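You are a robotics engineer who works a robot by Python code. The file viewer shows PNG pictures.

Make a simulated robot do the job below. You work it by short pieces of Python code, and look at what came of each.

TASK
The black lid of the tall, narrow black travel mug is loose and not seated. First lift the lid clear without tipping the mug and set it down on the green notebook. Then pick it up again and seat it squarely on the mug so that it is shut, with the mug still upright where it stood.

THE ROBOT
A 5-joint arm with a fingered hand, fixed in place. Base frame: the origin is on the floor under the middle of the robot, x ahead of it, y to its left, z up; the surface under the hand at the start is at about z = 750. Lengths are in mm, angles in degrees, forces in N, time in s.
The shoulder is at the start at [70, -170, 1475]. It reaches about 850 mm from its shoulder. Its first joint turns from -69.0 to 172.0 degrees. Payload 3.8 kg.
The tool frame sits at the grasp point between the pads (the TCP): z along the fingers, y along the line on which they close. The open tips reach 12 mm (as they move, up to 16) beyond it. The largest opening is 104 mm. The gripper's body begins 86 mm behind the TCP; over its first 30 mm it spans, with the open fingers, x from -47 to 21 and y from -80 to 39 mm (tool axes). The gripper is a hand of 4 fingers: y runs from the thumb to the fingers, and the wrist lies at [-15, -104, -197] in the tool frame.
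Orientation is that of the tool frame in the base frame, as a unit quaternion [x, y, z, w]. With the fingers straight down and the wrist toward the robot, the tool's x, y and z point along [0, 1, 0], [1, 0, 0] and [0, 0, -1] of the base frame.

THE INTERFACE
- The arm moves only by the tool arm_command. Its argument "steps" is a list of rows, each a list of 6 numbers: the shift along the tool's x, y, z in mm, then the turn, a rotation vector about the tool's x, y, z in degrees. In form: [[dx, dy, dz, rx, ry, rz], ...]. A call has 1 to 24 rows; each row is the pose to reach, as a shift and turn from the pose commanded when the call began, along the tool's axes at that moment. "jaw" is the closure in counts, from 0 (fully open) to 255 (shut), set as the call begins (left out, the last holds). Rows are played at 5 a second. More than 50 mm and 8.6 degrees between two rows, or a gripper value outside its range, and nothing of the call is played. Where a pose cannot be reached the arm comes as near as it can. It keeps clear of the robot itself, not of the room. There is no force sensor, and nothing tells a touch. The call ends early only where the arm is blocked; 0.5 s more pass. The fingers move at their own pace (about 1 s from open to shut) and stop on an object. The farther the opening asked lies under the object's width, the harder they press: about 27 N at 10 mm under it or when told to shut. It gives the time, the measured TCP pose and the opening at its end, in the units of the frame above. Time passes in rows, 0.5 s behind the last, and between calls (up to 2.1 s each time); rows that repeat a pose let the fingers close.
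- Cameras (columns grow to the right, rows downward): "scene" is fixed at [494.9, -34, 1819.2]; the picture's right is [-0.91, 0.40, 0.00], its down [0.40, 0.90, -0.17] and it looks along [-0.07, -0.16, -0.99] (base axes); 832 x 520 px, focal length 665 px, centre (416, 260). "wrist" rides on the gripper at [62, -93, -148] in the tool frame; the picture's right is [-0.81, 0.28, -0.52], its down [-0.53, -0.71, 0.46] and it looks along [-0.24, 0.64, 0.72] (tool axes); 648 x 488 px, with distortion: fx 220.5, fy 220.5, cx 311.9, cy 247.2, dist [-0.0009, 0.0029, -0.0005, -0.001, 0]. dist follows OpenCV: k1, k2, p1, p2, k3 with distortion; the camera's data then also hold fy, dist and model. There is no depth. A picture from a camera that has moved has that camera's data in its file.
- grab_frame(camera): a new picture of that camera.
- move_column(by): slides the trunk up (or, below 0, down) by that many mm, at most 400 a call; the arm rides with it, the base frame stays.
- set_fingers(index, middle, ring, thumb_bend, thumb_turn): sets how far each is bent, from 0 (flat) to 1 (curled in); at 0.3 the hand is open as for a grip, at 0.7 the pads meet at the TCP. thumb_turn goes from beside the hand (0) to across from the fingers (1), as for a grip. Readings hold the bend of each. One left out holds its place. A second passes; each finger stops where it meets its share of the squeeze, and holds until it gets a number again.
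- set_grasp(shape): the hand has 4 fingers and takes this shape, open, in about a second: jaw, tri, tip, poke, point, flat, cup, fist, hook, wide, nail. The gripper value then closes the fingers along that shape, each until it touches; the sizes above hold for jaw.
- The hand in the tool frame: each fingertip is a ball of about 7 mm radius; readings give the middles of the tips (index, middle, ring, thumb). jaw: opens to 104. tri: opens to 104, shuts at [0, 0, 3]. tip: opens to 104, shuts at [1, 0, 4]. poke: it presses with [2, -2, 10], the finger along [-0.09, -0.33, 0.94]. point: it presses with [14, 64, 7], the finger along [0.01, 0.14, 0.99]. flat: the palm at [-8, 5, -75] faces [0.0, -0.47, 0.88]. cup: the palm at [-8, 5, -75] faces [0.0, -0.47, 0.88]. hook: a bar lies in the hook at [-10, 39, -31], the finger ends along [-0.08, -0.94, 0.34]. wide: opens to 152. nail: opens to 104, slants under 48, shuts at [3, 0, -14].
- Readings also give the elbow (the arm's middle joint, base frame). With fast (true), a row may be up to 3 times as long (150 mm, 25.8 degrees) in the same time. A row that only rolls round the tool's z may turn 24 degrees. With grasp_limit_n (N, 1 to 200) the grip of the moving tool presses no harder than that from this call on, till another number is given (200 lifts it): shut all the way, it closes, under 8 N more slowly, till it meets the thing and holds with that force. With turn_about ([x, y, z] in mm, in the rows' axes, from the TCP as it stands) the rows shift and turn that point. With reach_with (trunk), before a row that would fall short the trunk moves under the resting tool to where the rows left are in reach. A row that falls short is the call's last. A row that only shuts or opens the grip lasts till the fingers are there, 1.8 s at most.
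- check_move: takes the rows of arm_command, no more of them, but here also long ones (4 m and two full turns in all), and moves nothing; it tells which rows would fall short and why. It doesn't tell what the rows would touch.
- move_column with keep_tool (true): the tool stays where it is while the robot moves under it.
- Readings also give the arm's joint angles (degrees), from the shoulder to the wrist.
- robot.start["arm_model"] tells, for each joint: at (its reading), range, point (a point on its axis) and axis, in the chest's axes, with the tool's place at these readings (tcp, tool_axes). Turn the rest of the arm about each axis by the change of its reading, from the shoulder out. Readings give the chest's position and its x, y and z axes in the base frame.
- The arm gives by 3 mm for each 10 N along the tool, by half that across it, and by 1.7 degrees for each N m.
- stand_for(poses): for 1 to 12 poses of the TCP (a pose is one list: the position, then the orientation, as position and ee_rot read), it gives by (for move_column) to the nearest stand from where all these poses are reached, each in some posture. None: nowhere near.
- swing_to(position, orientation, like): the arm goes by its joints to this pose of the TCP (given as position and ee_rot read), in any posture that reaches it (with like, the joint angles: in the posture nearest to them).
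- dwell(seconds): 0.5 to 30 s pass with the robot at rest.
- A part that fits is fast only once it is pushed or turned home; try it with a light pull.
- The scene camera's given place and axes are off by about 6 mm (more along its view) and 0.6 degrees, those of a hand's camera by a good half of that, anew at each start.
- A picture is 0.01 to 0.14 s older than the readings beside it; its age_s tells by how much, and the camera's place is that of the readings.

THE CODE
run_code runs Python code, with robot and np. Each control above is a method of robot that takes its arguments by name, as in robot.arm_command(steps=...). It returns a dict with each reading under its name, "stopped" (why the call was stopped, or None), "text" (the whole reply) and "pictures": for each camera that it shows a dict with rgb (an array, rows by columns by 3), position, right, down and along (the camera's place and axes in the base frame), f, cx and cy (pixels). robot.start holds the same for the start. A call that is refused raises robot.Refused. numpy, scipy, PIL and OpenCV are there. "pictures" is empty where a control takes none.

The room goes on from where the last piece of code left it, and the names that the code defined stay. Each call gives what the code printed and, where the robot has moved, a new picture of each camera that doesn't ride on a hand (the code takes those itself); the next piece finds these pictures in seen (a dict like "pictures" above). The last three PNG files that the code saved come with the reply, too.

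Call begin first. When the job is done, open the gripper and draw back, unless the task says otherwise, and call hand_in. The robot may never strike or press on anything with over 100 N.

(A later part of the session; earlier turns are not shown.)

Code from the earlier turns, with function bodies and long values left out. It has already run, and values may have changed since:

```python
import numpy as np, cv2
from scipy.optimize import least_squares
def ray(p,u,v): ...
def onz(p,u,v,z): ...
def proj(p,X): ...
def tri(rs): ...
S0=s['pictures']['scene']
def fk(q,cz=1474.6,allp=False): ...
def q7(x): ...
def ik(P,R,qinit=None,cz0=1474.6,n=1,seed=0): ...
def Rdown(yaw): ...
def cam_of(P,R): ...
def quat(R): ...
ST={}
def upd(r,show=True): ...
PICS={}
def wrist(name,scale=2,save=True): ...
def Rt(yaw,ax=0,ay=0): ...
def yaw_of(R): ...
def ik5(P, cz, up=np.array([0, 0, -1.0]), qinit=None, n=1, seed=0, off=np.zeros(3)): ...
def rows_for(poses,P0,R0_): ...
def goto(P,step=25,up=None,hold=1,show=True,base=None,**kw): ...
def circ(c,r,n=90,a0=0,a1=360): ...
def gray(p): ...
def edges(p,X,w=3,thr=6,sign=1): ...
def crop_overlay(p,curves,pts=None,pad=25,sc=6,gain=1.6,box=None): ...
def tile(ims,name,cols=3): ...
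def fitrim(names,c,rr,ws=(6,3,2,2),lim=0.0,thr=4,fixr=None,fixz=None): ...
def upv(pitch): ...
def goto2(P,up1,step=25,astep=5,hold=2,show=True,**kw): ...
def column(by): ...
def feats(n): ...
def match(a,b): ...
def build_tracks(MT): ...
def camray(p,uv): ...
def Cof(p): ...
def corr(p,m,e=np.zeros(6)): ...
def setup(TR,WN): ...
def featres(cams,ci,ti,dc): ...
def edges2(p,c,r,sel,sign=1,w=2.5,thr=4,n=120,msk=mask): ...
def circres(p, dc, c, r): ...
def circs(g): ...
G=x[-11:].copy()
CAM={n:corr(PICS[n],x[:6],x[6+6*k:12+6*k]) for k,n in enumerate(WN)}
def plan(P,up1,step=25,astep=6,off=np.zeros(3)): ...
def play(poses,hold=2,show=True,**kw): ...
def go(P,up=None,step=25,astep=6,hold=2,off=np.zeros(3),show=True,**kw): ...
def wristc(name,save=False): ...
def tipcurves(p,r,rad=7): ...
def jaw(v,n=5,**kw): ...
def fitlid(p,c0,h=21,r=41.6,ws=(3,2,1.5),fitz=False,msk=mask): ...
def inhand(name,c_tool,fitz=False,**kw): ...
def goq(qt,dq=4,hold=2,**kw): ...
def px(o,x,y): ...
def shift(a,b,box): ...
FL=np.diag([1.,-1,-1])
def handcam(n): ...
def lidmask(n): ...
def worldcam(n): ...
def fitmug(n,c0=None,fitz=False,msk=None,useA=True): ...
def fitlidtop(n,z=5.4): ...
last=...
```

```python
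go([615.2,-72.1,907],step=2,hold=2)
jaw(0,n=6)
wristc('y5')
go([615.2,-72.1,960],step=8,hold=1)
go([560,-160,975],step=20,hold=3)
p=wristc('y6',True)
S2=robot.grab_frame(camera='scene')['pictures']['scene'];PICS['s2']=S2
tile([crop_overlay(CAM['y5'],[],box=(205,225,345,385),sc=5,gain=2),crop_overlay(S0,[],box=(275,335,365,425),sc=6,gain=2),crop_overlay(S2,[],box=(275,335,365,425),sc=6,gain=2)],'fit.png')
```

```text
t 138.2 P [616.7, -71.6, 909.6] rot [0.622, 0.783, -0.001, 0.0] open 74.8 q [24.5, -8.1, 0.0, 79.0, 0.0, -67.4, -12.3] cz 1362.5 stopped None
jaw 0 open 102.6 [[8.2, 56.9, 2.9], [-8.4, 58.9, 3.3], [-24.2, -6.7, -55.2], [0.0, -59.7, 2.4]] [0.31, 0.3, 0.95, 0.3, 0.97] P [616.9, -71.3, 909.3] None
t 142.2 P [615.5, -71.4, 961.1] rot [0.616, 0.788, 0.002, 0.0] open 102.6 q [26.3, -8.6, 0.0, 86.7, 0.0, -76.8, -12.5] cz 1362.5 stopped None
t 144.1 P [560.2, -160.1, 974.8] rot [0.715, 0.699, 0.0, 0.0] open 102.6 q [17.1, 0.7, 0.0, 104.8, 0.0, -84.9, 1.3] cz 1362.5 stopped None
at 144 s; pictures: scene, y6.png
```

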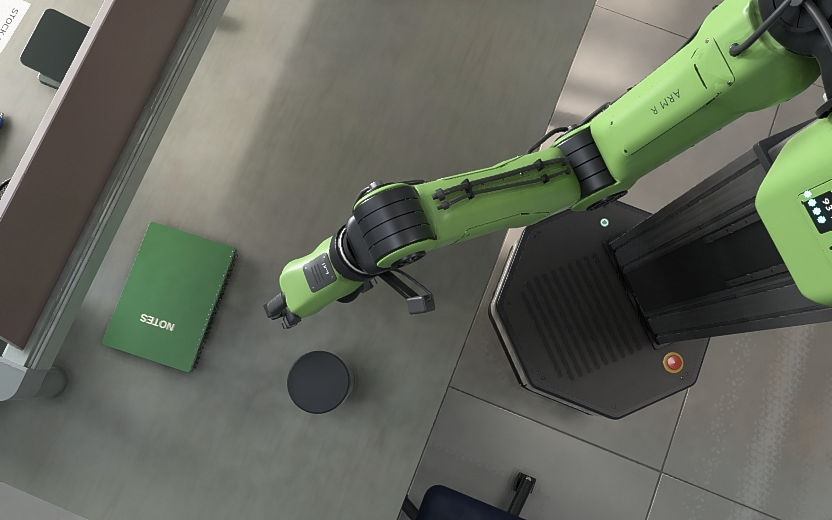

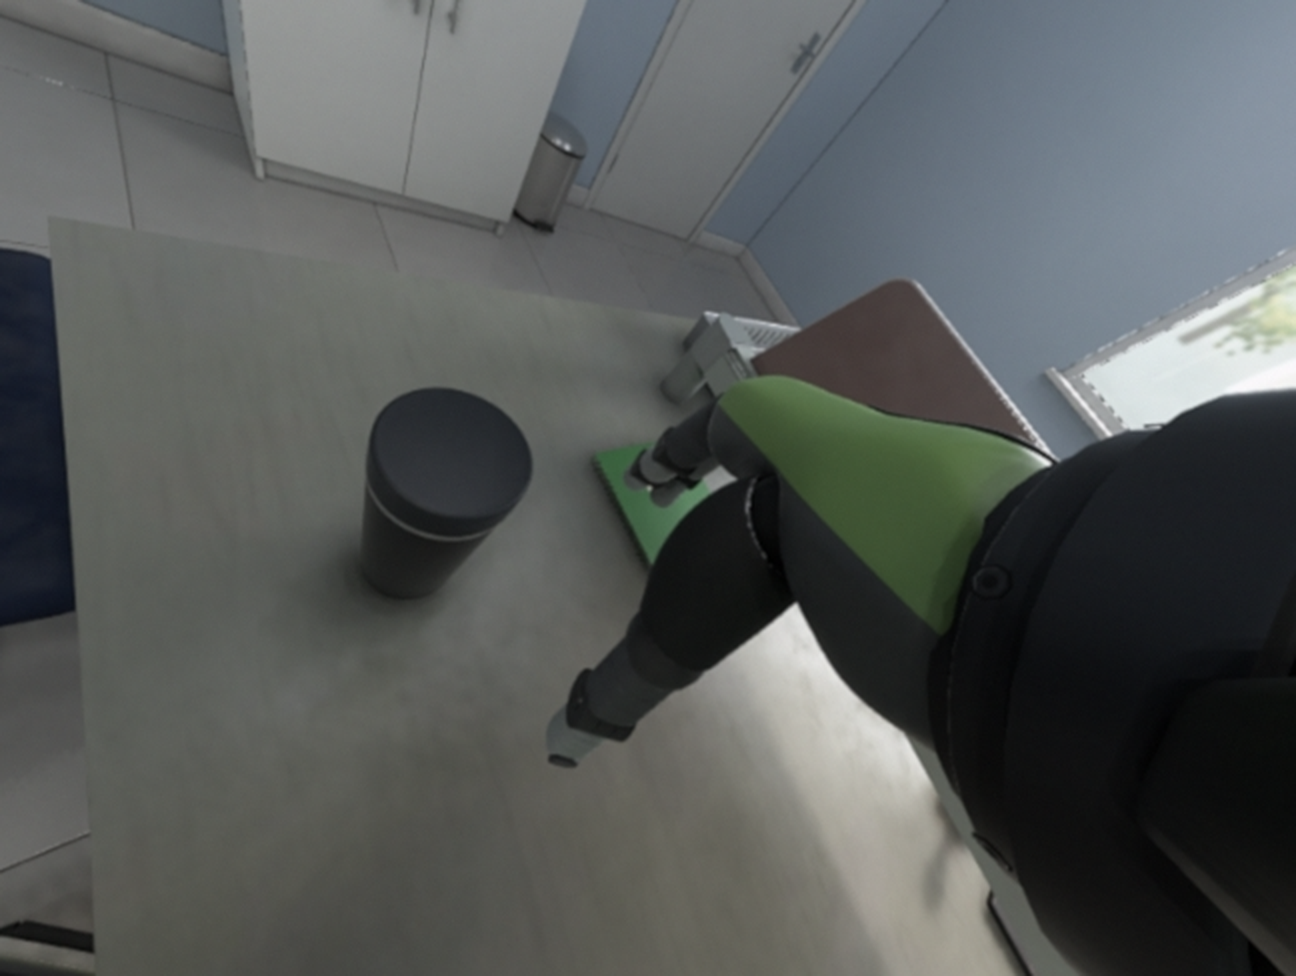

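```python
go([580,-215,975],step=20,hold=0)
go([600,-215,940],upv(55),step=20,astep=5,hold=0)
go([620,-205,887],upv(55),step=12,hold=3)
wristc('z1')
def sideview(n,sc=8,W=130,H=100,zc=897):
    # re-project into an upright virtual camera aimed at the joint
    p=CAM[n];c=np.array([G[0],G[1]-0.7,zc]);d=c-p['position'];d/=np.linalg.norm(d)
    a=np.cross(d,[0,0,1]);a/=np.linalg.norm(a);b=np.cross(d,a)
    xs=(np.arange(W*sc)-W*sc/2)/sc;ys=(np.arange(H*sc)-H*sc/2)/sc
    X=c+xs[None,:,None]*a+ys[:,None,None]*b
    uv=proj(p,X.reshape(-1,3)).reshape(H*sc,W*sc,2).astype(np.float32)
    im=cv2.remap(p['rgb'],uv[...,0],uv[...,1],cv2.INTER_CUBIC)
    return (255*(im/255.)**(1/1.9)).astype(np.uint8)
tile([sideview('wc',7),sideview('z1',7)],'side.png')
```

```text
t 145.2 P [579.3, -215.5, 974.7] rot [0.774, 0.633, 0.0, -0.001] open 102.6 q [20.3, 7.1, 0.0, 99.9, 0.0, -83.9, 11.2] cz 1362.5 stopped None
t 148.0 P [600.1, -213.8, 942.3] rot [0.624, 0.629, 0.328, 0.327] open 102.6 q [0.1, 8.7, 0.0, 83.9, 0.0, 8.2, 8.6] cz 1362.5 stopped None
t 149.6 P [620.4, -204.7, 888.6] rot [0.629, 0.624, 0.327, 0.329] open 102.6 q [6.5, 5.6, 0.0, 65.3, 0.0, 20.5, 5.6] cz 1362.5 stopped None
at 150 s; pictures: scene, side.png
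```

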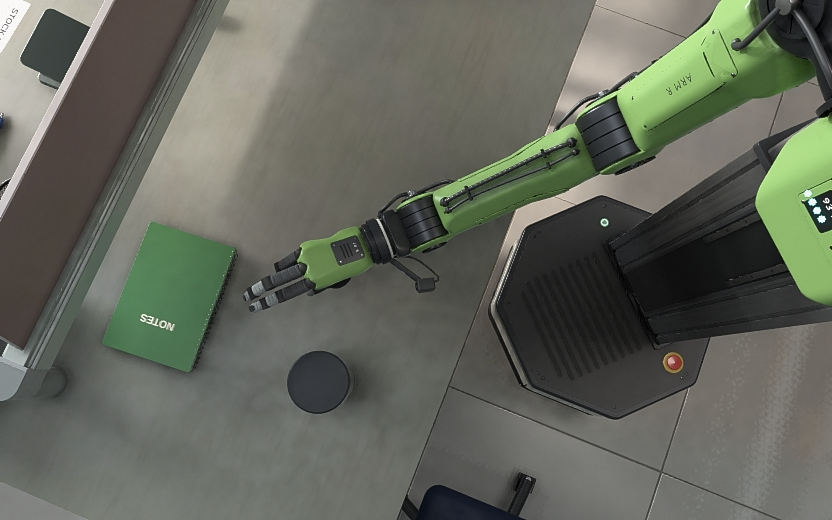

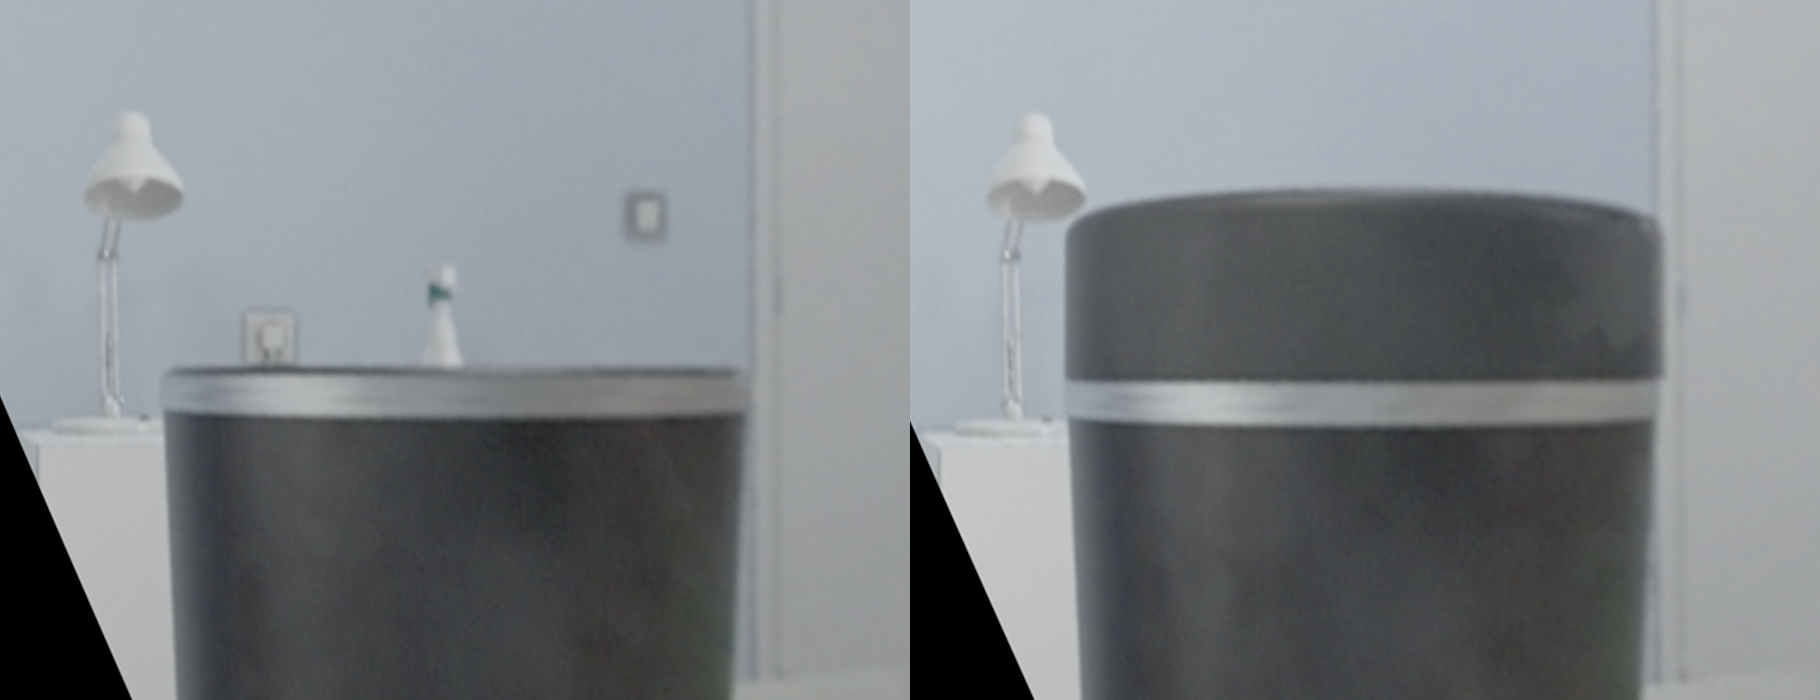

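```python
go([600,-215,940],upv(55),step=15,hold=0)
go([580,-215,985],step=20,astep=5,hold=0)
r=jaw(255,n=8,grasp_limit_n=20)
tips=np.array(r['fingertips'])[[0,1,3]];print(tips.mean(0))
go([614.3,-72.7,985],step=20,hold=0)
go([614.3,-72.7,940],step=10,hold=3)
p=wristc('z2');c=fitlid(worldcam('z2'),[614.3,-72.7,914.5]);print(c)
tile([crop_overlay(worldcam('z2'),[circ([614.3,-72.7,914.5],41.6,50),circ([614.3,-72.7,914.5],2,8),tipcurves(worldcam('z2'),ST['r'])],box=(205,225,375,385),sc=6,gain=2)],'fit.png')
```

```text
t 150.8 P [598.1, -214.0, 939.3] rot [0.625, 0.629, 0.327, 0.327] open 102.6 q [-0.2, 8.7, 0.0, 84.0, 0.0, 8.2, 8.7] cz 1362.5 stopped None
t 153.5 P [579.5, -214.9, 985.6] rot [0.776, 0.631, 0.002, -0.001] open 102.6 q [20.8, 7.2, 0.0, 101.2, 0.0, -85.7, 11.6] cz 1362.5 stopped None
jaw 255 open 20.3 [[8.3, 37.6, 7.5], [-9.5, -8.2, -2.7], [-24.3, -6.2, -64.9], [4.3, 19.0, -9.0]] [0.42, 0.75, 1.0, 0.79, 1.0] P [579.5, -215.2, 986.0] None
[ 1.  16.1 -1.4]
t 162.9 P [614.4, -71.3, 985.1] rot [0.613, 0.79, 0.0, -0.001] open 20.3 q [27.7, -8.7, 0.0, 89.6, 0.0, -81.4, -12.8] cz 1362.5 stopped None
t 165.0 P [614.1, -73.8, 941.7] rot [0.617, 0.787, -0.001, 0.0] open 20.3 q [25.1, -8.3, 0.0, 84.6, 0.0, -73.6, -12.7] cz 1362.5 stopped None
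(array([615.8, -73.3, 914.5]), 0.23, 23, 33)
at 166 s; pictures: scene, fit.png
```

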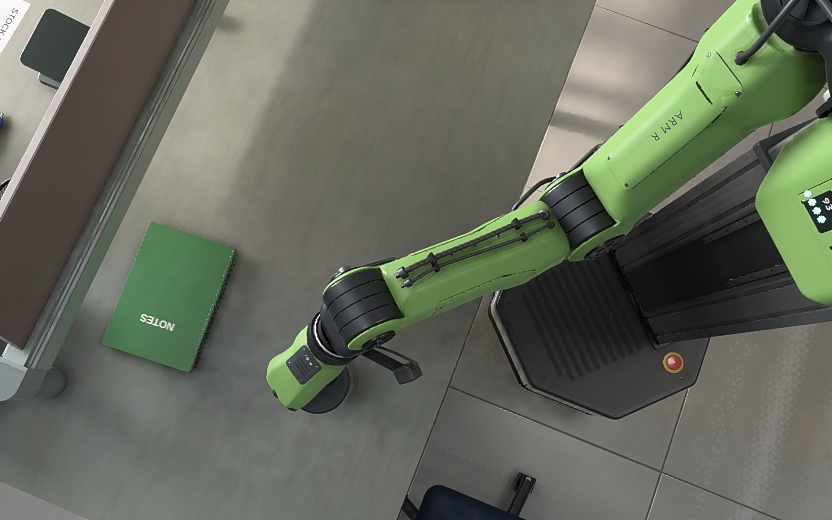

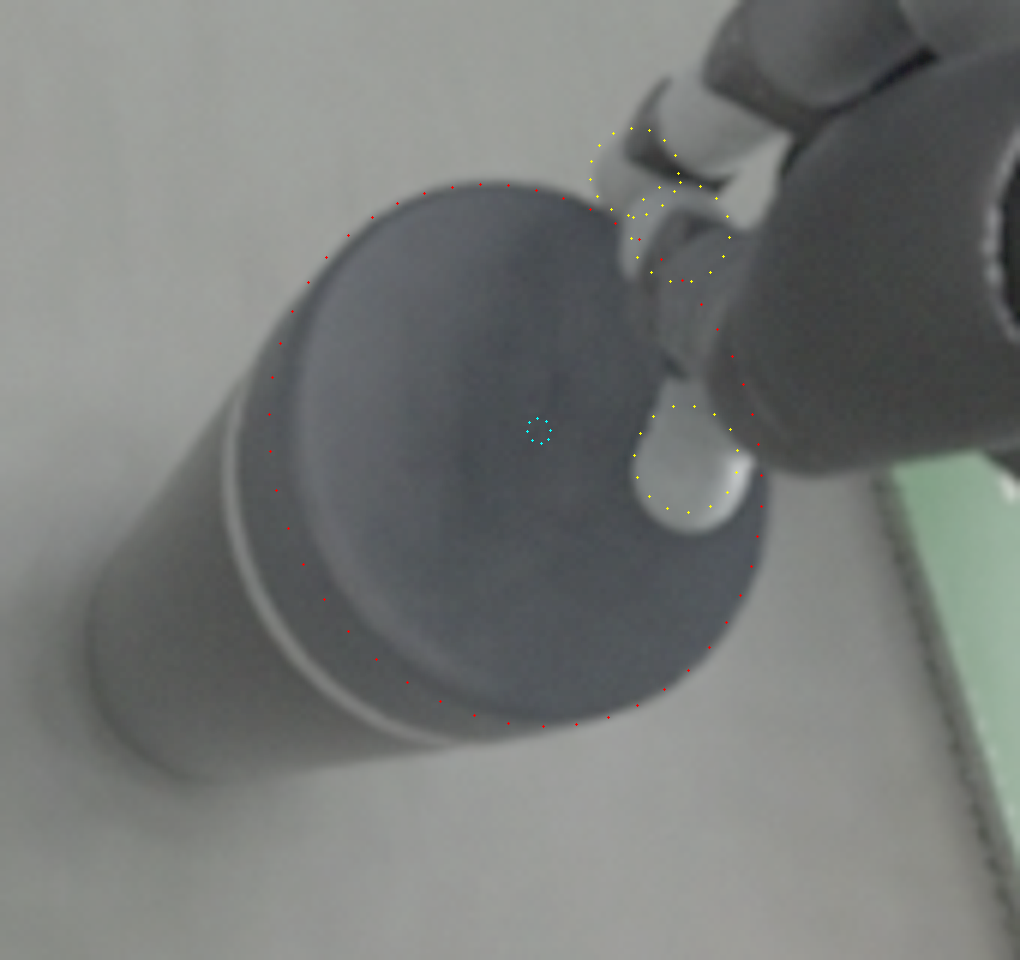

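```python
go([614.3,-72.7,975],step=12,hold=0)
jaw(60,n=6)
r=jaw(190,n=7)
go([614.8,-72.7,938],step=10,hold=3)
p=wristc('z3');c=fitlid(worldcam('z3'),[614.3,-72.7,914.5]);print(c,ST['r']['fingertips'])
tile([crop_overlay(worldcam('z3'),[circ(c[0],41.6,50),circ(c[0],2,8),tipcurves(worldcam('z3'),ST['r'])],box=(205,225,375,385),sc=6,gain=2)],'fit.png')
```

```text
t 168.9 P [614.2, -74.0, 976.5] rot [0.617, 0.787, 0.001, -0.001] open 20.3 q [26.9, -8.6, 0.0, 89.0, 0.0, -79.9, -12.5] cz 1362.5 stopped None
jaw 60 open 81.3 [[8.1, 46.7, 3.8], [-9.9, 47.2, 3.3], [-24.4, -7.7, -55.4], [0.4, -47.8, 3.4]] [0.4, 0.39, 0.95, 0.38, 0.98] P [614.2, -74.0, 976.1] None
jaw 190 open 25.3 [[8.9, 20.2, 3.8], [-9.6, 19.9, 4.6], [-24.4, -7.7, -55.4], [-0.1, -20.2, 3.1]] [0.6, 0.6, 0.95, 0.61, 1.0] P [614.2, -73.9, 976.1] None
t 175.5 P [614.2, -73.1, 937.7] rot [0.62, 0.785, 0.0, -0.002] open 25.3 q [25.0, -8.3, 0.0, 84.0, 0.0, -73.0, -12.3] cz 1362.5 stopped None
(array([614.6, -73.2, 914.5]), 0.17, 19, 32) [[8.9, 20.2, 3.8], [-9.6, 19.9, 4.6], [-24.4, -7.7, -55.4], [-0.1, -20.2, 3.1]]
at 176 s; pictures: scene, fit.png
```

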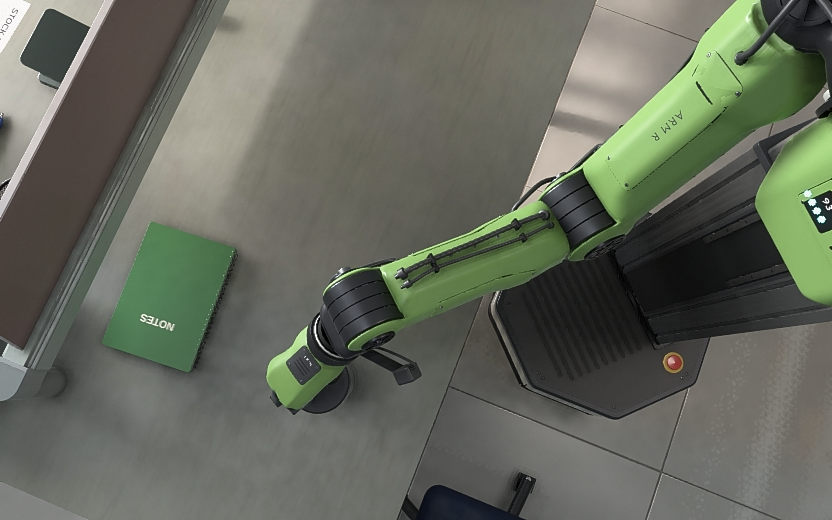

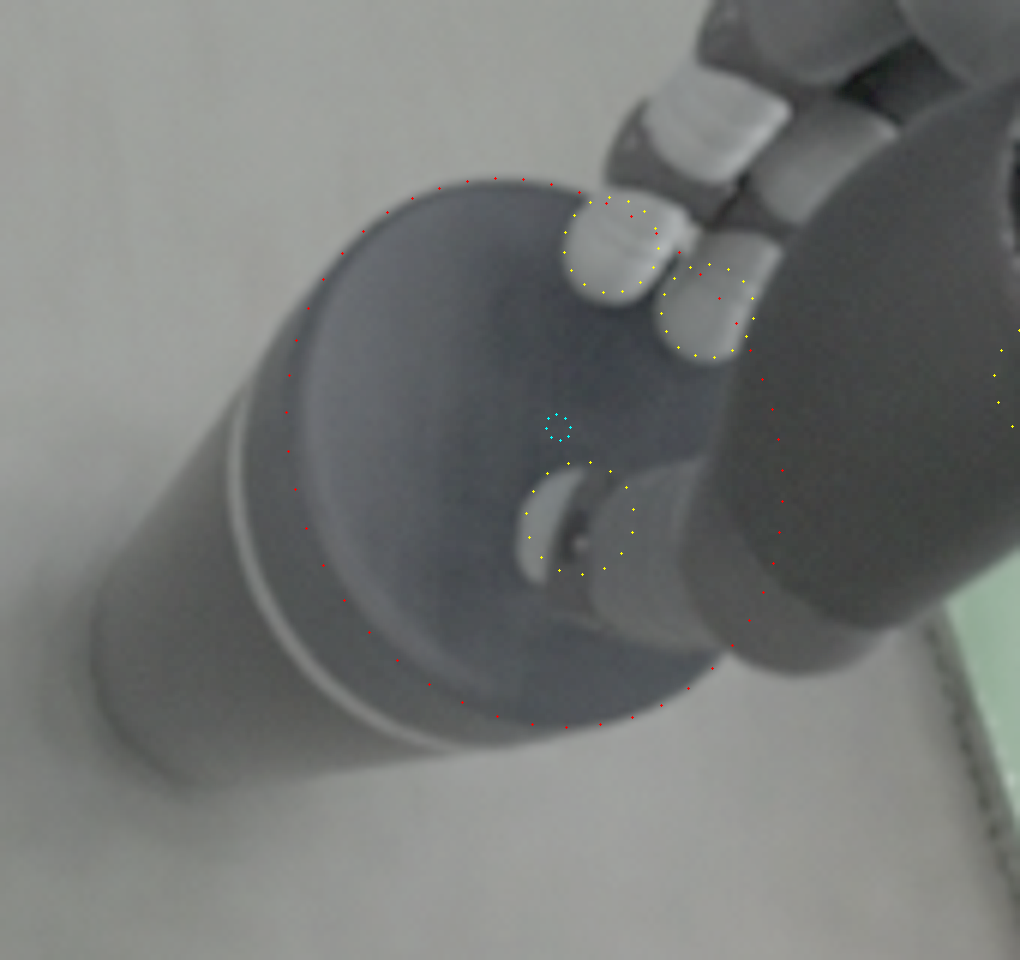

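```python
for k,z in enumerate((928,924,920,916)):
    r=go([614.8,-72.7,z],step=2.5 if k==0 else 1.5,hold=2)
    print('  cmd',z,'lag',round(ST['P'][2]-z,1),r['fingertips'])
    wristc('p%d'%k)
    if r['stopped']: break
tile([crop_overlay(CAM['p%d'%i],[],box=(205,225,375,385),sc=4,gain=2) for i in (0,k)],'fit.png')
```

```text
t 176.8 P [614.1, -74.0, 929.0] rot [0.62, 0.785, -0.001, -0.001] open 25.3 q [24.8, -8.2, 0.0, 82.7, 0.0, -71.4, -12.3] cz 1362.5 stopped None
  cmd 928 lag 1.0 [[8.9, 20.2, 3.8], [-9.6, 19.9, 4.6], [-24.4, -7.7, -55.4], [-0.1, -20.2, 3.1]]
t 178.0 P [614.5, -74.0, 928.5] rot [0.62, 0.784, 0.0, 0.0] open 25.9 q [24.9, -8.2, 0.0, 82.2, 0.0, -71.0, -12.3] cz 1363.9 stopped None
  cmd 924 lag 4.5 [[8.9, 20.2, 3.8], [-9.6, 19.9, 4.6], [-24.4, -7.7, -55.4], [-0.1, -20.2, 3.1]]
t 179.2 P [614.9, -74.1, 929.6] rot [0.62, 0.784, 0.0, -0.001] open 28.4 q [25.2, -8.1, 0.0, 81.6, 0.0, -70.8, -12.2] cz 1362.2 stopped None
  cmd 920 lag 9.6 [[8.9, 20.2, 3.8], [-9.4, 20.9, 3.6], [-24.4, -7.7, -55.4], [-0.2, -21.7, 2.7]]
t 180.6 P [614.4, -73.9, 929.9] rot [0.622, 0.783, 0.002, 0.0] open 26.8 q [25.1, -8.1, 0.0, 81.6, 0.0, -70.6, -12.2] cz 1363.1 stopped None
  cmd 916 lag 13.9 [[8.2, 21.4, 3.5], [-9.1, 18.9, 4.2], [-24.4, -7.7, -55.4], [0.1, -21.1, 3.1]]
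at 181 s; pictures: scene, fit.png
```

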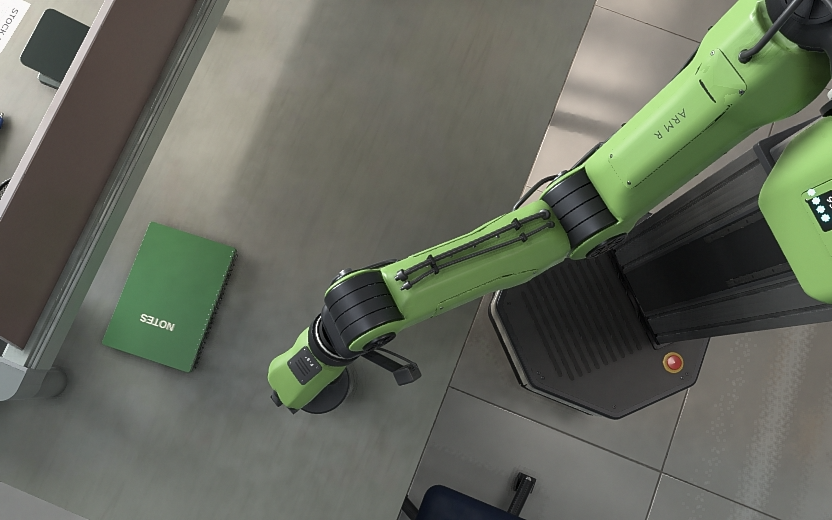

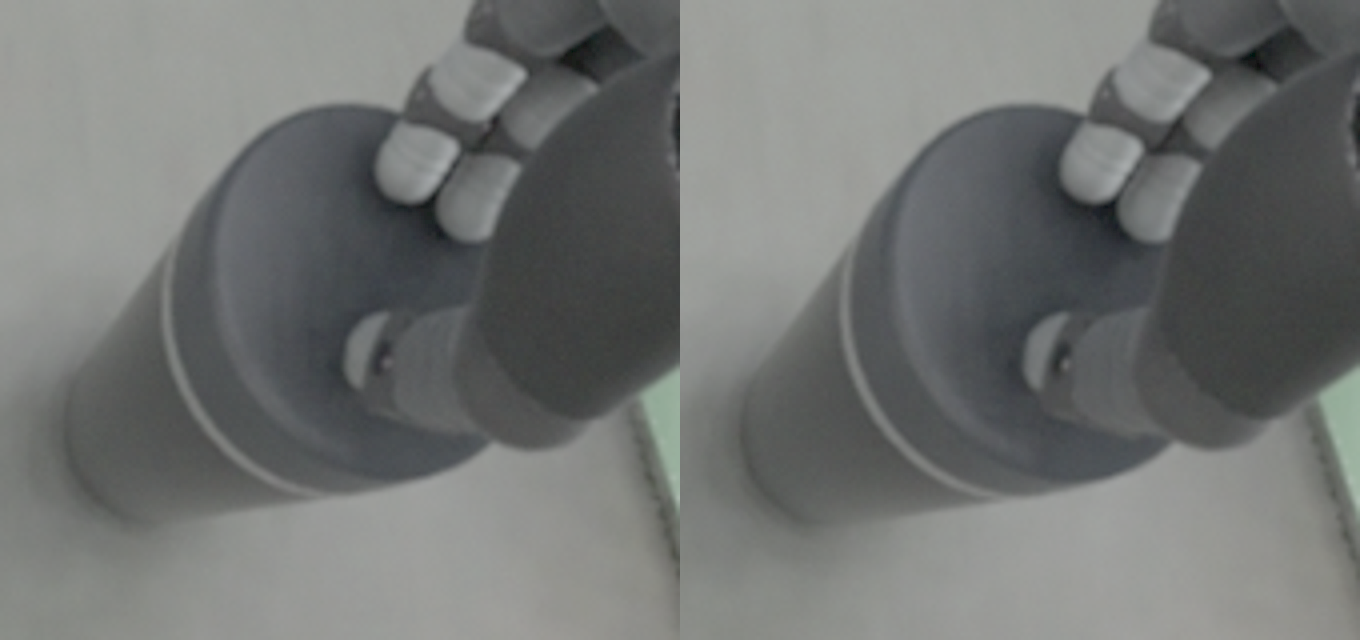

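```python
go([614.8,-72.7,932],step=3,hold=0)
go([614.8,-72.7,965],step=10,hold=0)
jaw(0,n=6)
go([615.2,-72.1,930],step=10,hold=2)
wristc('q0');c=fitlid(worldcam('q0'),[614.3,-72.7,914.5]);print(c,ST['R'].T@(c[0]-ST['P']))
go([615.2,-72.1,908],step=5,hold=3)
wristc('q1');print(fitlidtop('q1',z=914.3-ST['P'][2]))
tile([crop_overlay(CAM[n],[],box=(205,215,355,395),sc=5,gain=2) for n in ('y5','q1')],'fit.png')
```

```text
t 182.2 P [614.6, -72.9, 933.2] rot [0.621, 0.784, 0.001, 0.001] open 25.4 q [24.8, -8.3, 0.0, 83.2, 0.0, -71.8, -12.3] cz 1362.0 stopped None
t 183.5 P [615.4, -72.4, 965.9] rot [0.617, 0.787, 0.002, 0.001] open 26.0 q [26.4, -8.6, 0.0, 87.3, 0.0, -77.4, -12.5] cz 1362.0 stopped None
jaw 0 open 102.8 [[7.4, 57.0, 3.0], [-8.8, 59.1, 4.7], [-24.4, -7.7, -55.4], [-0.1, -60.6, 2.1]] [0.31, 0.3, 0.95, 0.3, 0.97] P [615.4, -72.6, 965.9] None
t 187.0 P [614.9, -72.1, 930.3] rot [0.619, 0.785, 0.003, 0.0] open 102.8 q [24.7, -8.4, 0.0, 82.9, 0.0, -71.3, -12.3] cz 1362.0 stopped None
(array([614.7, -73.2, 914.5]), 0.13, 28, 32) [-1.1 -0.5 15.8]
t 188.7 P [615.9, -72.0, 908.7] rot [0.621, 0.784, 0.002, 0.001] open 102.8 q [24.3, -8.1, 0.0, 79.1, 0.0, -67.0, -12.3] cz 1362.0 stopped None
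([-0.75, -0.97, -5.6], 34, np.float64(0.06))
at 189 s; pictures: scene, fit.png
```

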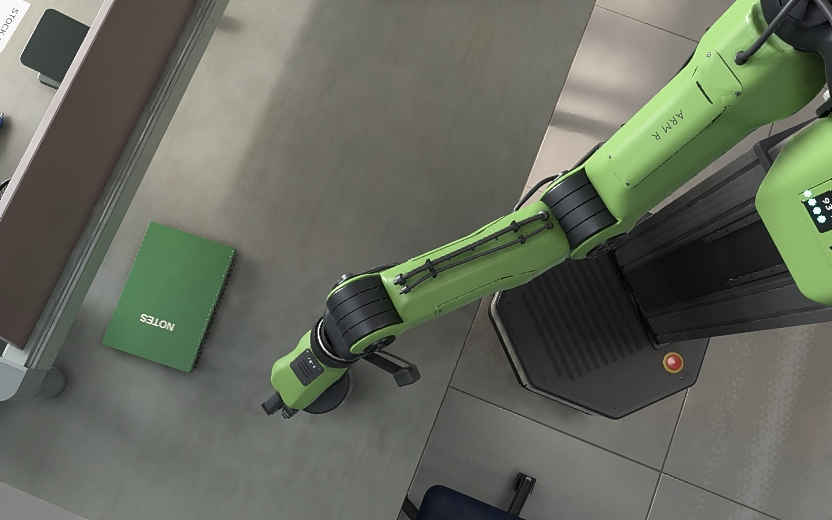

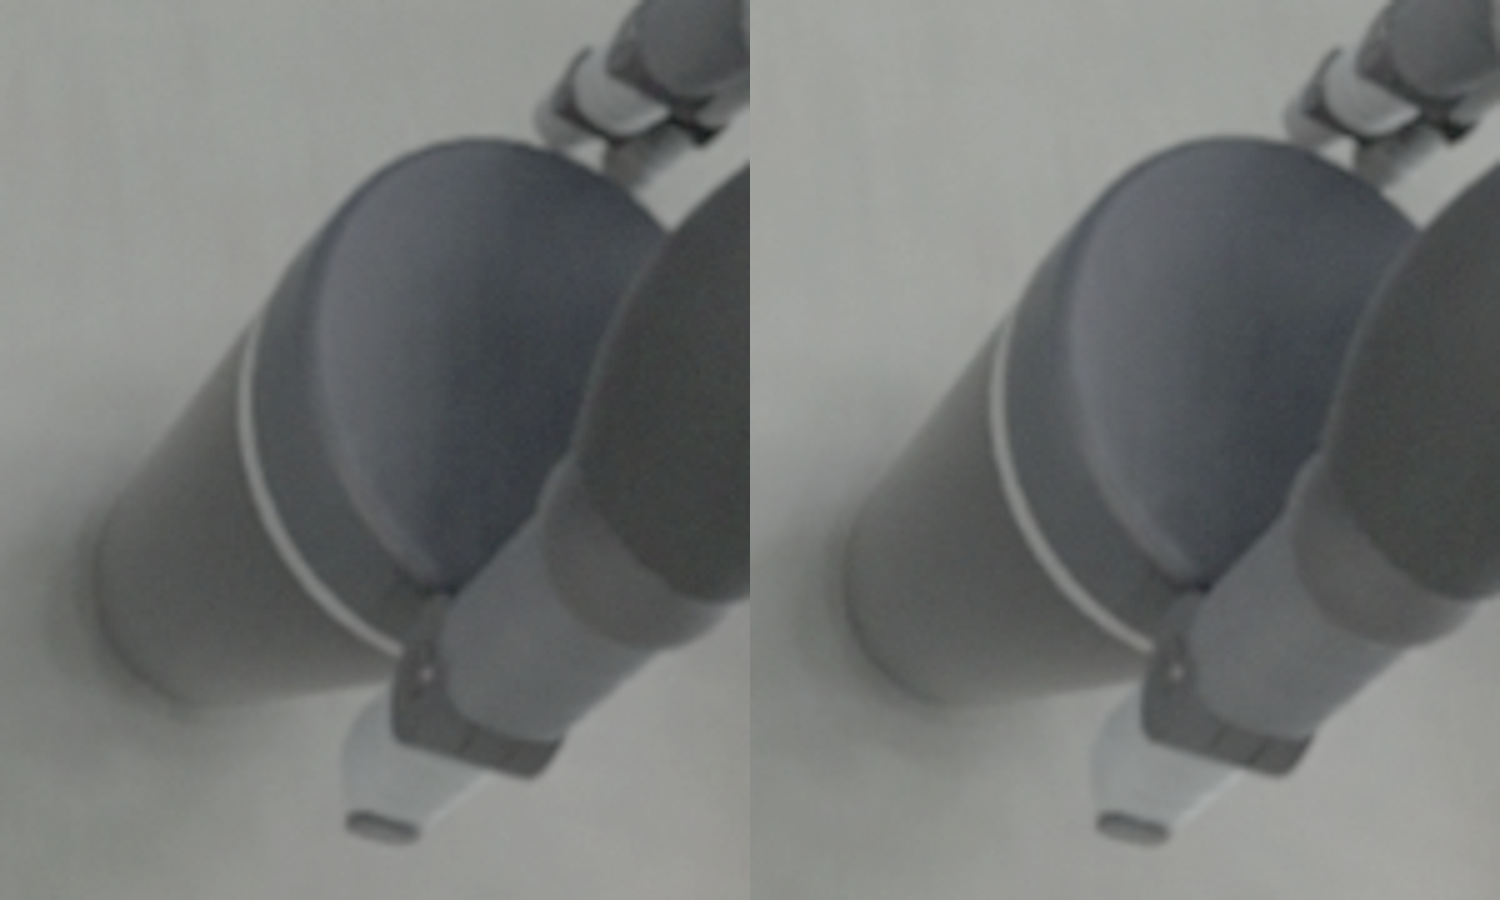

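```python
jaw(40,n=3,grasp_limit_n=5)
jaw(120,n=10,grasp_limit_n=5)
wristc('q2');print(fitlidtop('q2'))
go([615.2,-72.1,916],step=2,hold=3)
wristc('q3');print(fitlidtop('q3'),'base shift',shift('q2','q3',(212,300,250,365)),'band',shift('q2','q3',(246,275,270,335)))
tile([crop_overlay(CAM[n],[],box=(205,225,345,385),sc=6,gain=2) for n in ('q2','q3')],'fit.png')
```

```text
jaw 40 open 87.6 [[9.1, 50.5, 6.0], [-9.8, 49.3, 3.4], [-25.2, -5.2, -64.3], [-0.4, -49.1, 4.2]] [0.35, 0.38, 1.0, 0.38, 0.99] P [616.8, -71.6, 907.1] None
jaw 120 open 88.0 [[7.9, 48.8, 5.6], [-8.6, 46.6, 4.2], [-25.2, -5.2, -64.3], [-0.2, -48.5, 3.9]] [0.35, 0.39, 1.0, 0.37, 0.99] P [616.6, -71.9, 907.5] None
([-1.32, -0.94, -5.4], 34, np.float64(0.12))
t 194.3 P [617.6, -73.0, 916.1] rot [0.621, 0.784, 0.001, 0.001] open 88.1 q [24.5, -8.1, 0.0, 80.4, 0.0, -68.5, -12.3] cz 1362.0 stopped None
([-1.3, -1.53, -5.4], 34, np.float64(0.07)) base shift [0.32, -0.79] band [-0.25, -0.1]
at 194 s; pictures: scene, fit.png
```

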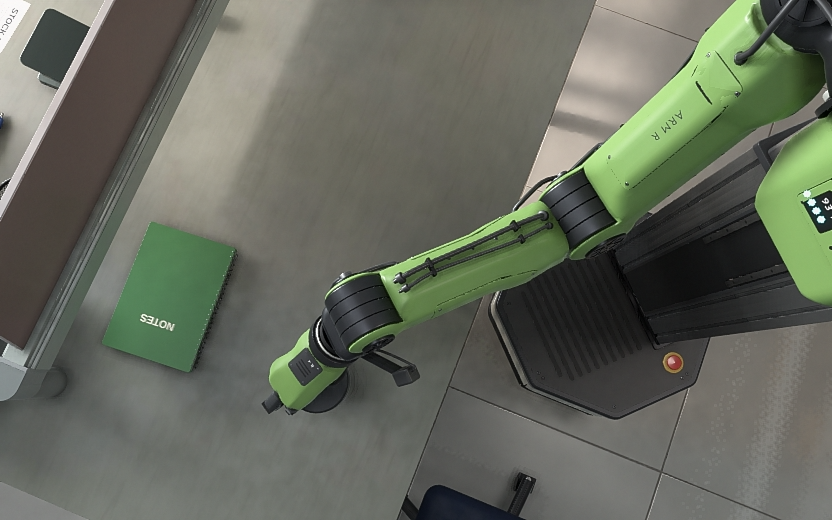

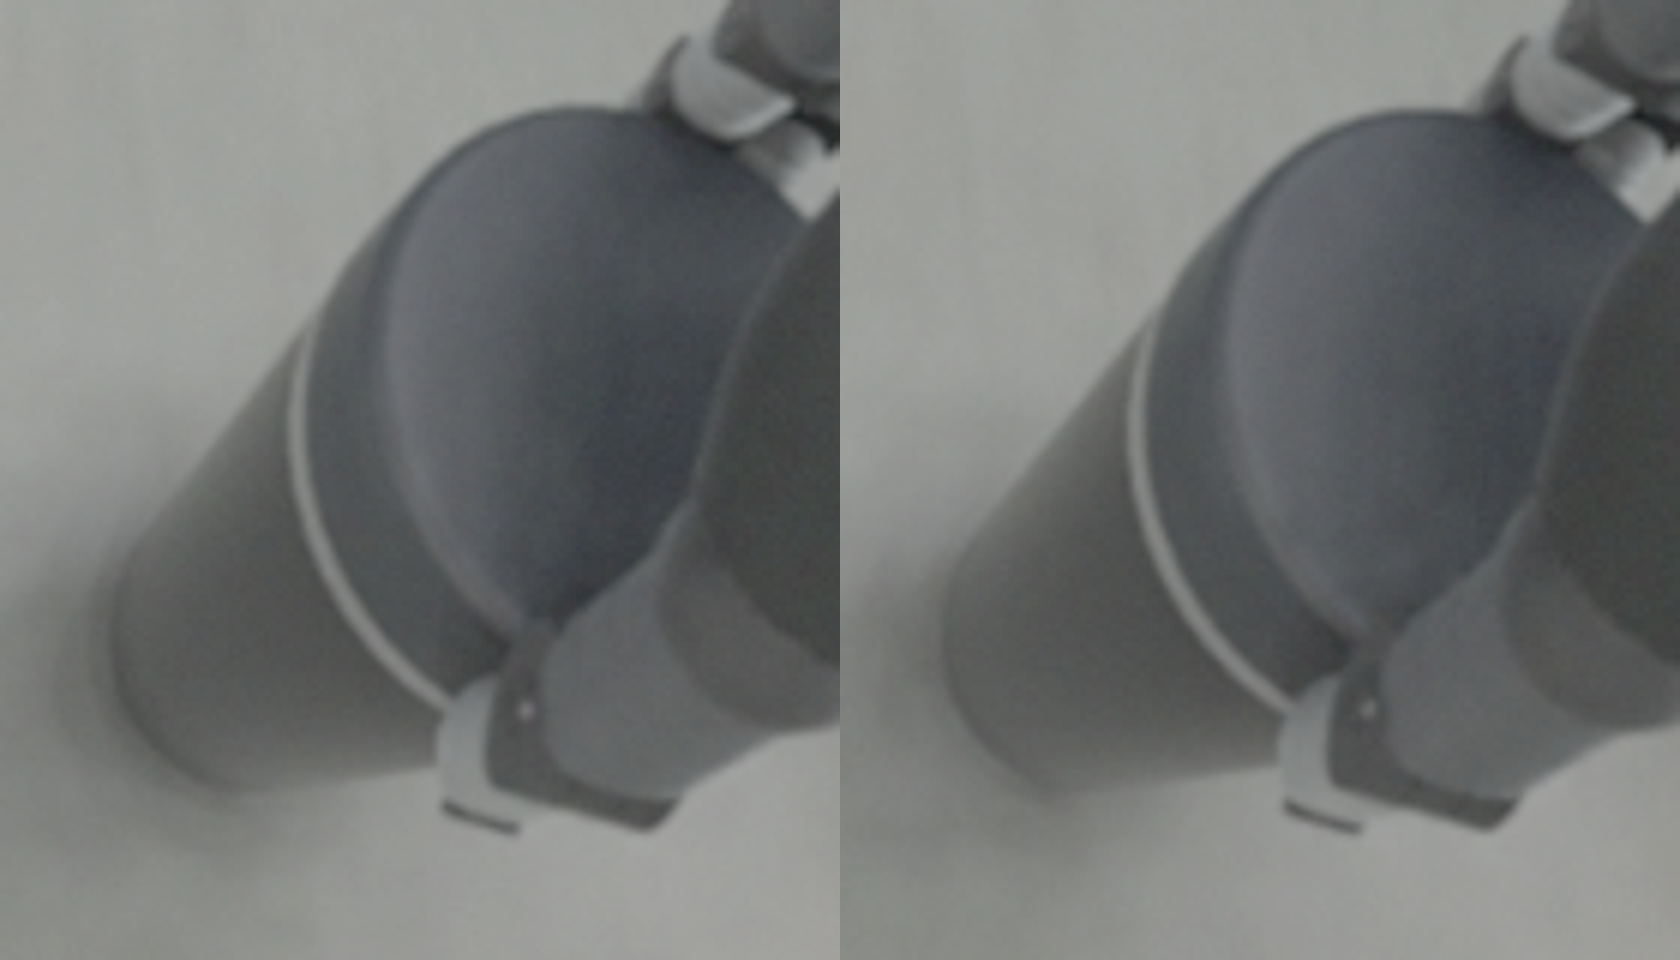

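```python
go([614.6,-72.1,906],step=1.5,hold=3)
wristc('q4');print(fitlidtop('q4'),'base shift',shift('q2','q4',(212,300,250,365)))
go([614.6,-72.1,905],step=1.5,hold=2)
jaw(0,n=8)
wristc('q5')
go([614.6,-72.1,965],step=8,hold=0)
go([580,-215,985],step=20,hold=0)
go([600,-215,940],upv(55),step=20,astep=5,hold=0)
go([620,-205,887],upv(55),step=12,hold=3)
wristc('z4')
tile([sideview('z1',5,W=130,H=220,zc=840),sideview('z4',5,W=130,H=220,zc=840)],'side.png')
tile([crop_overlay(CAM[n],[],box=(205,215,355,395),sc=4,gain=2) for n in ('q1','q4','q5')],'fit.png')
```

```text
t 196.5 P [613.7, -71.1, 910.2] rot [0.622, 0.783, 0.002, 0.001] open 88.5 q [24.1, -8.1, 0.0, 79.6, 0.0, -67.2, -12.4] cz 1361.4 stopped None
([-0.69, -1.76, -5.4], 35, np.float64(0.07)) base shift [-4.04, 1.58]
t 197.2 P [613.5, -71.2, 909.8] rot [0.621, 0.784, 0.003, 0.002] open 88.6 q [24.0, -8.1, 0.0, 79.5, 0.0, -67.0, -12.4] cz 1361.5 stopped None
jaw 0 open 98.1 [[9.5, 58.1, 3.0], [-9.0, 59.9, 4.1], [-24.2, -7.1, -54.4], [-1.0, -59.3, 1.7]] [0.3, 0.3, 0.95, 0.34, 0.97] P [614.5, -71.1, 903.5] None
t 205.8 P [613.9, -72.1, 965.2] rot [0.617, 0.787, 0.003, 0.0] open 98.1 q [26.3, -8.7, 0.0, 87.5, 0.0, -77.4, -12.5] cz 1362.0 stopped None
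t 207.9 P [581.8, -214.4, 986.0] rot [0.776, 0.631, 0.002, 0.0] open 98.1 q [21.1, 7.2, 0.0, 100.8, 0.0, -85.4, 11.4] cz 1362.0 stopped None
t 210.6 P [600.1, -214.6, 939.8] rot [0.625, 0.629, 0.327, 0.326] open 98.1 q [0.0, 8.8, 0.0, 83.8, 0.0, 8.4, 8.8] cz 1362.0 stopped None
t 212.2 P [619.8, -205.4, 886.7] rot [0.629, 0.623, 0.327, 0.33] open 98.1 q [6.6, 5.7, 0.0, 65.1, 0.0, 20.5, 5.7] cz 1362.0 stopped None
at 212 s; pictures: scene, side.png, fit.png
```

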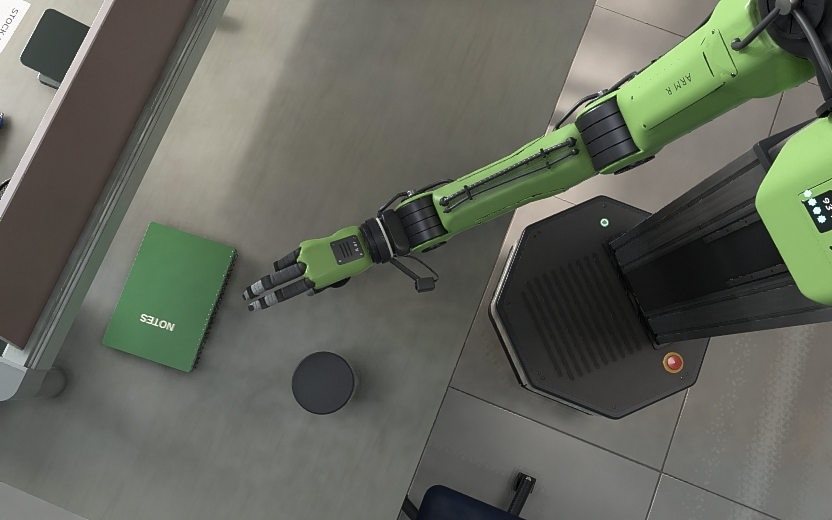

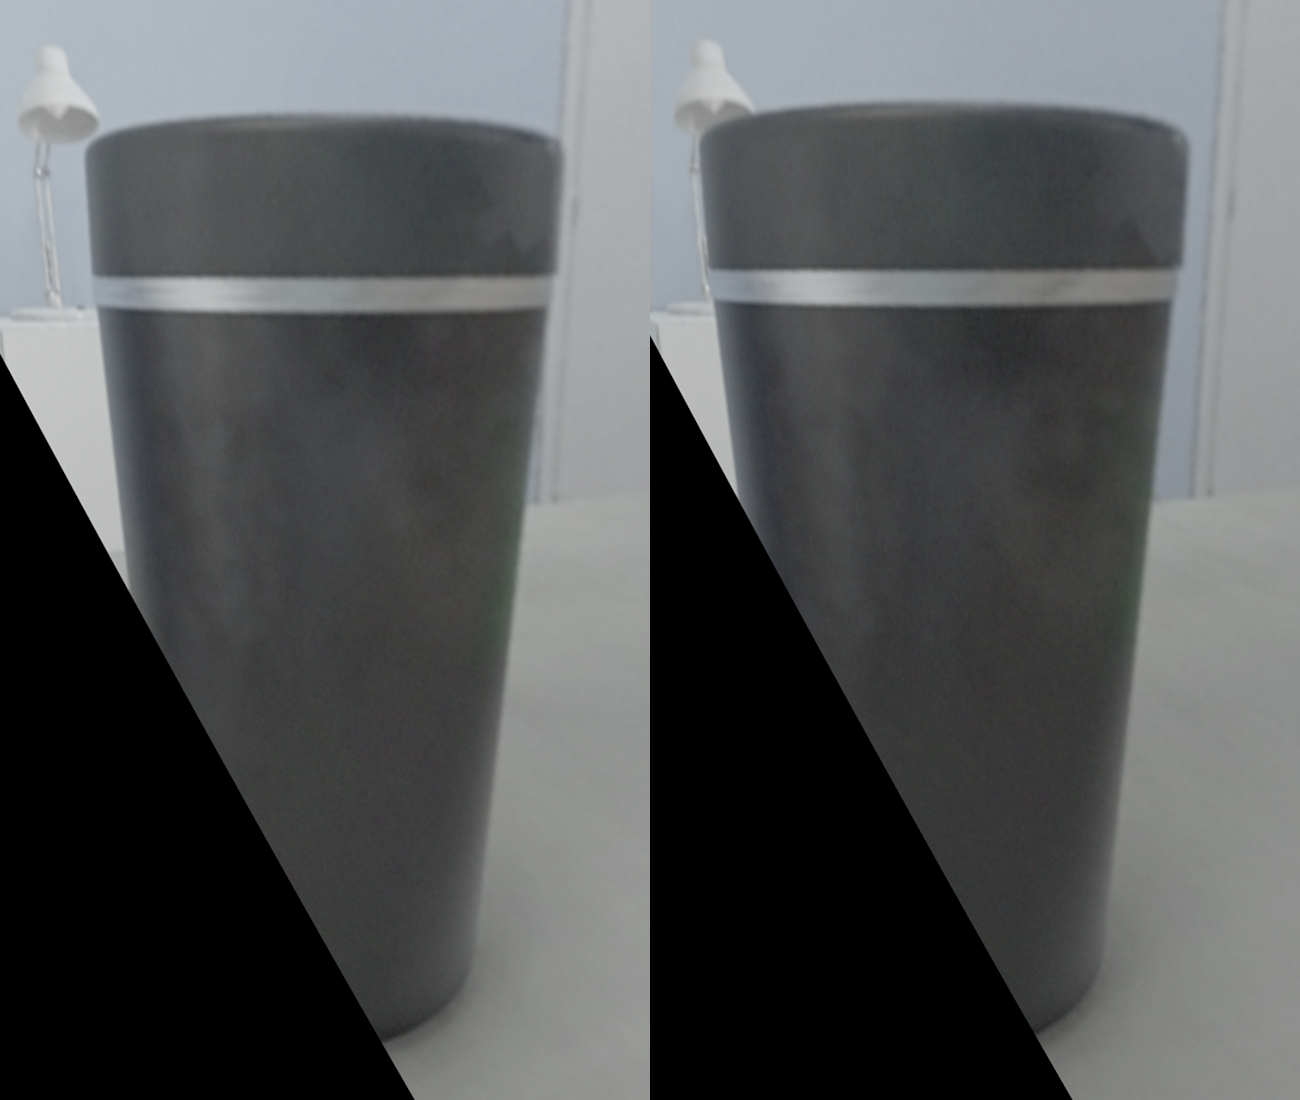

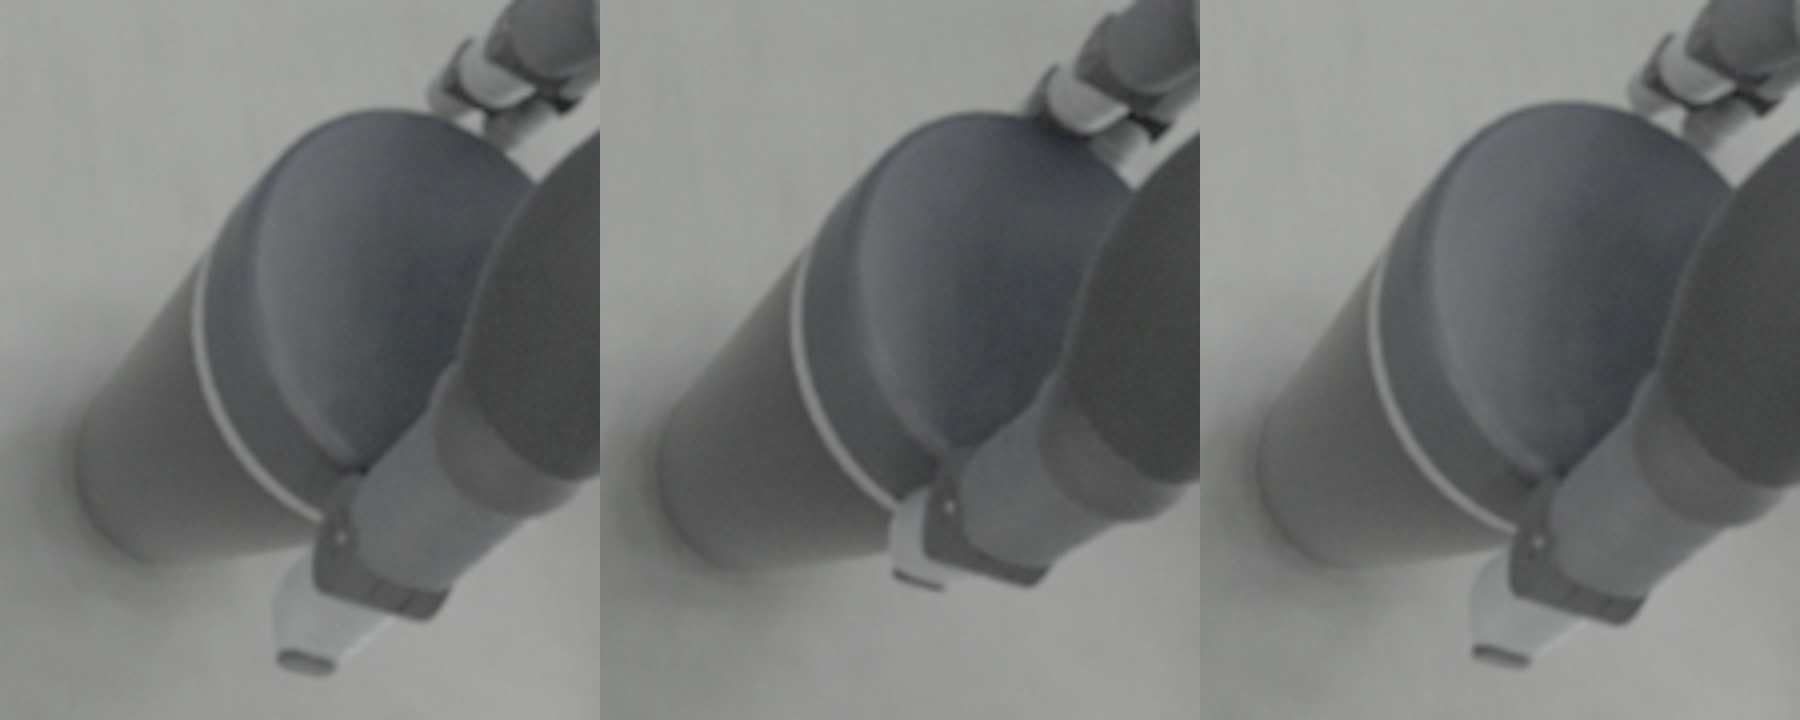

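```python
go([560,-260,980],upv(55),step=20,hold=0)
go([450,-300,1040],upv(40),step=20,astep=5,hold=2,jaw=0,grasp_limit_n=200)
upd(robot.dwell(seconds=3))
S3=robot.grab_frame(camera='scene')['pictures']['scene'];PICS['s3']=S3
sh=shift('s2','s3',(280,343,365,422));print('mug px',sh,'mm',onz(S3,319+sh[0],382+sh[1],915)-onz(S3,319,382,915))
print('notebook px',shift('s0','s3',(95,215,245,380)))
wristc('z5',True)
```

```text
t 214.0 P [558.8, -259.6, 978.9] rot [0.608, 0.647, 0.336, 0.314] open 98.1 q [-7.8, 20.6, 0.0, 96.7, 0.0, 3.4, 20.5] cz 1362.6 stopped None
t 216.7 P [448.5, -300.6, 1039.6] rot [0.44, 0.831, 0.301, 0.16] open 98.1 q [-30.2, 68.8, 0.0, 108.5, 0.0, 17.3, 55.6] cz 1365.7 stopped None
t 219.7 P [448.6, -300.5, 1039.7] rot [0.44, 0.831, 0.301, 0.161] open 98.1 q [-30.2, 68.8, 0.0, 108.5, 0.0, 17.3, 55.6] cz 1365.7 stopped None
mug px [4.4, 0.82] mm [-5.   3.4  0. ]
notebook px [-0.02, 0.01]
at 220 s; pictures: scene, z5.png
```

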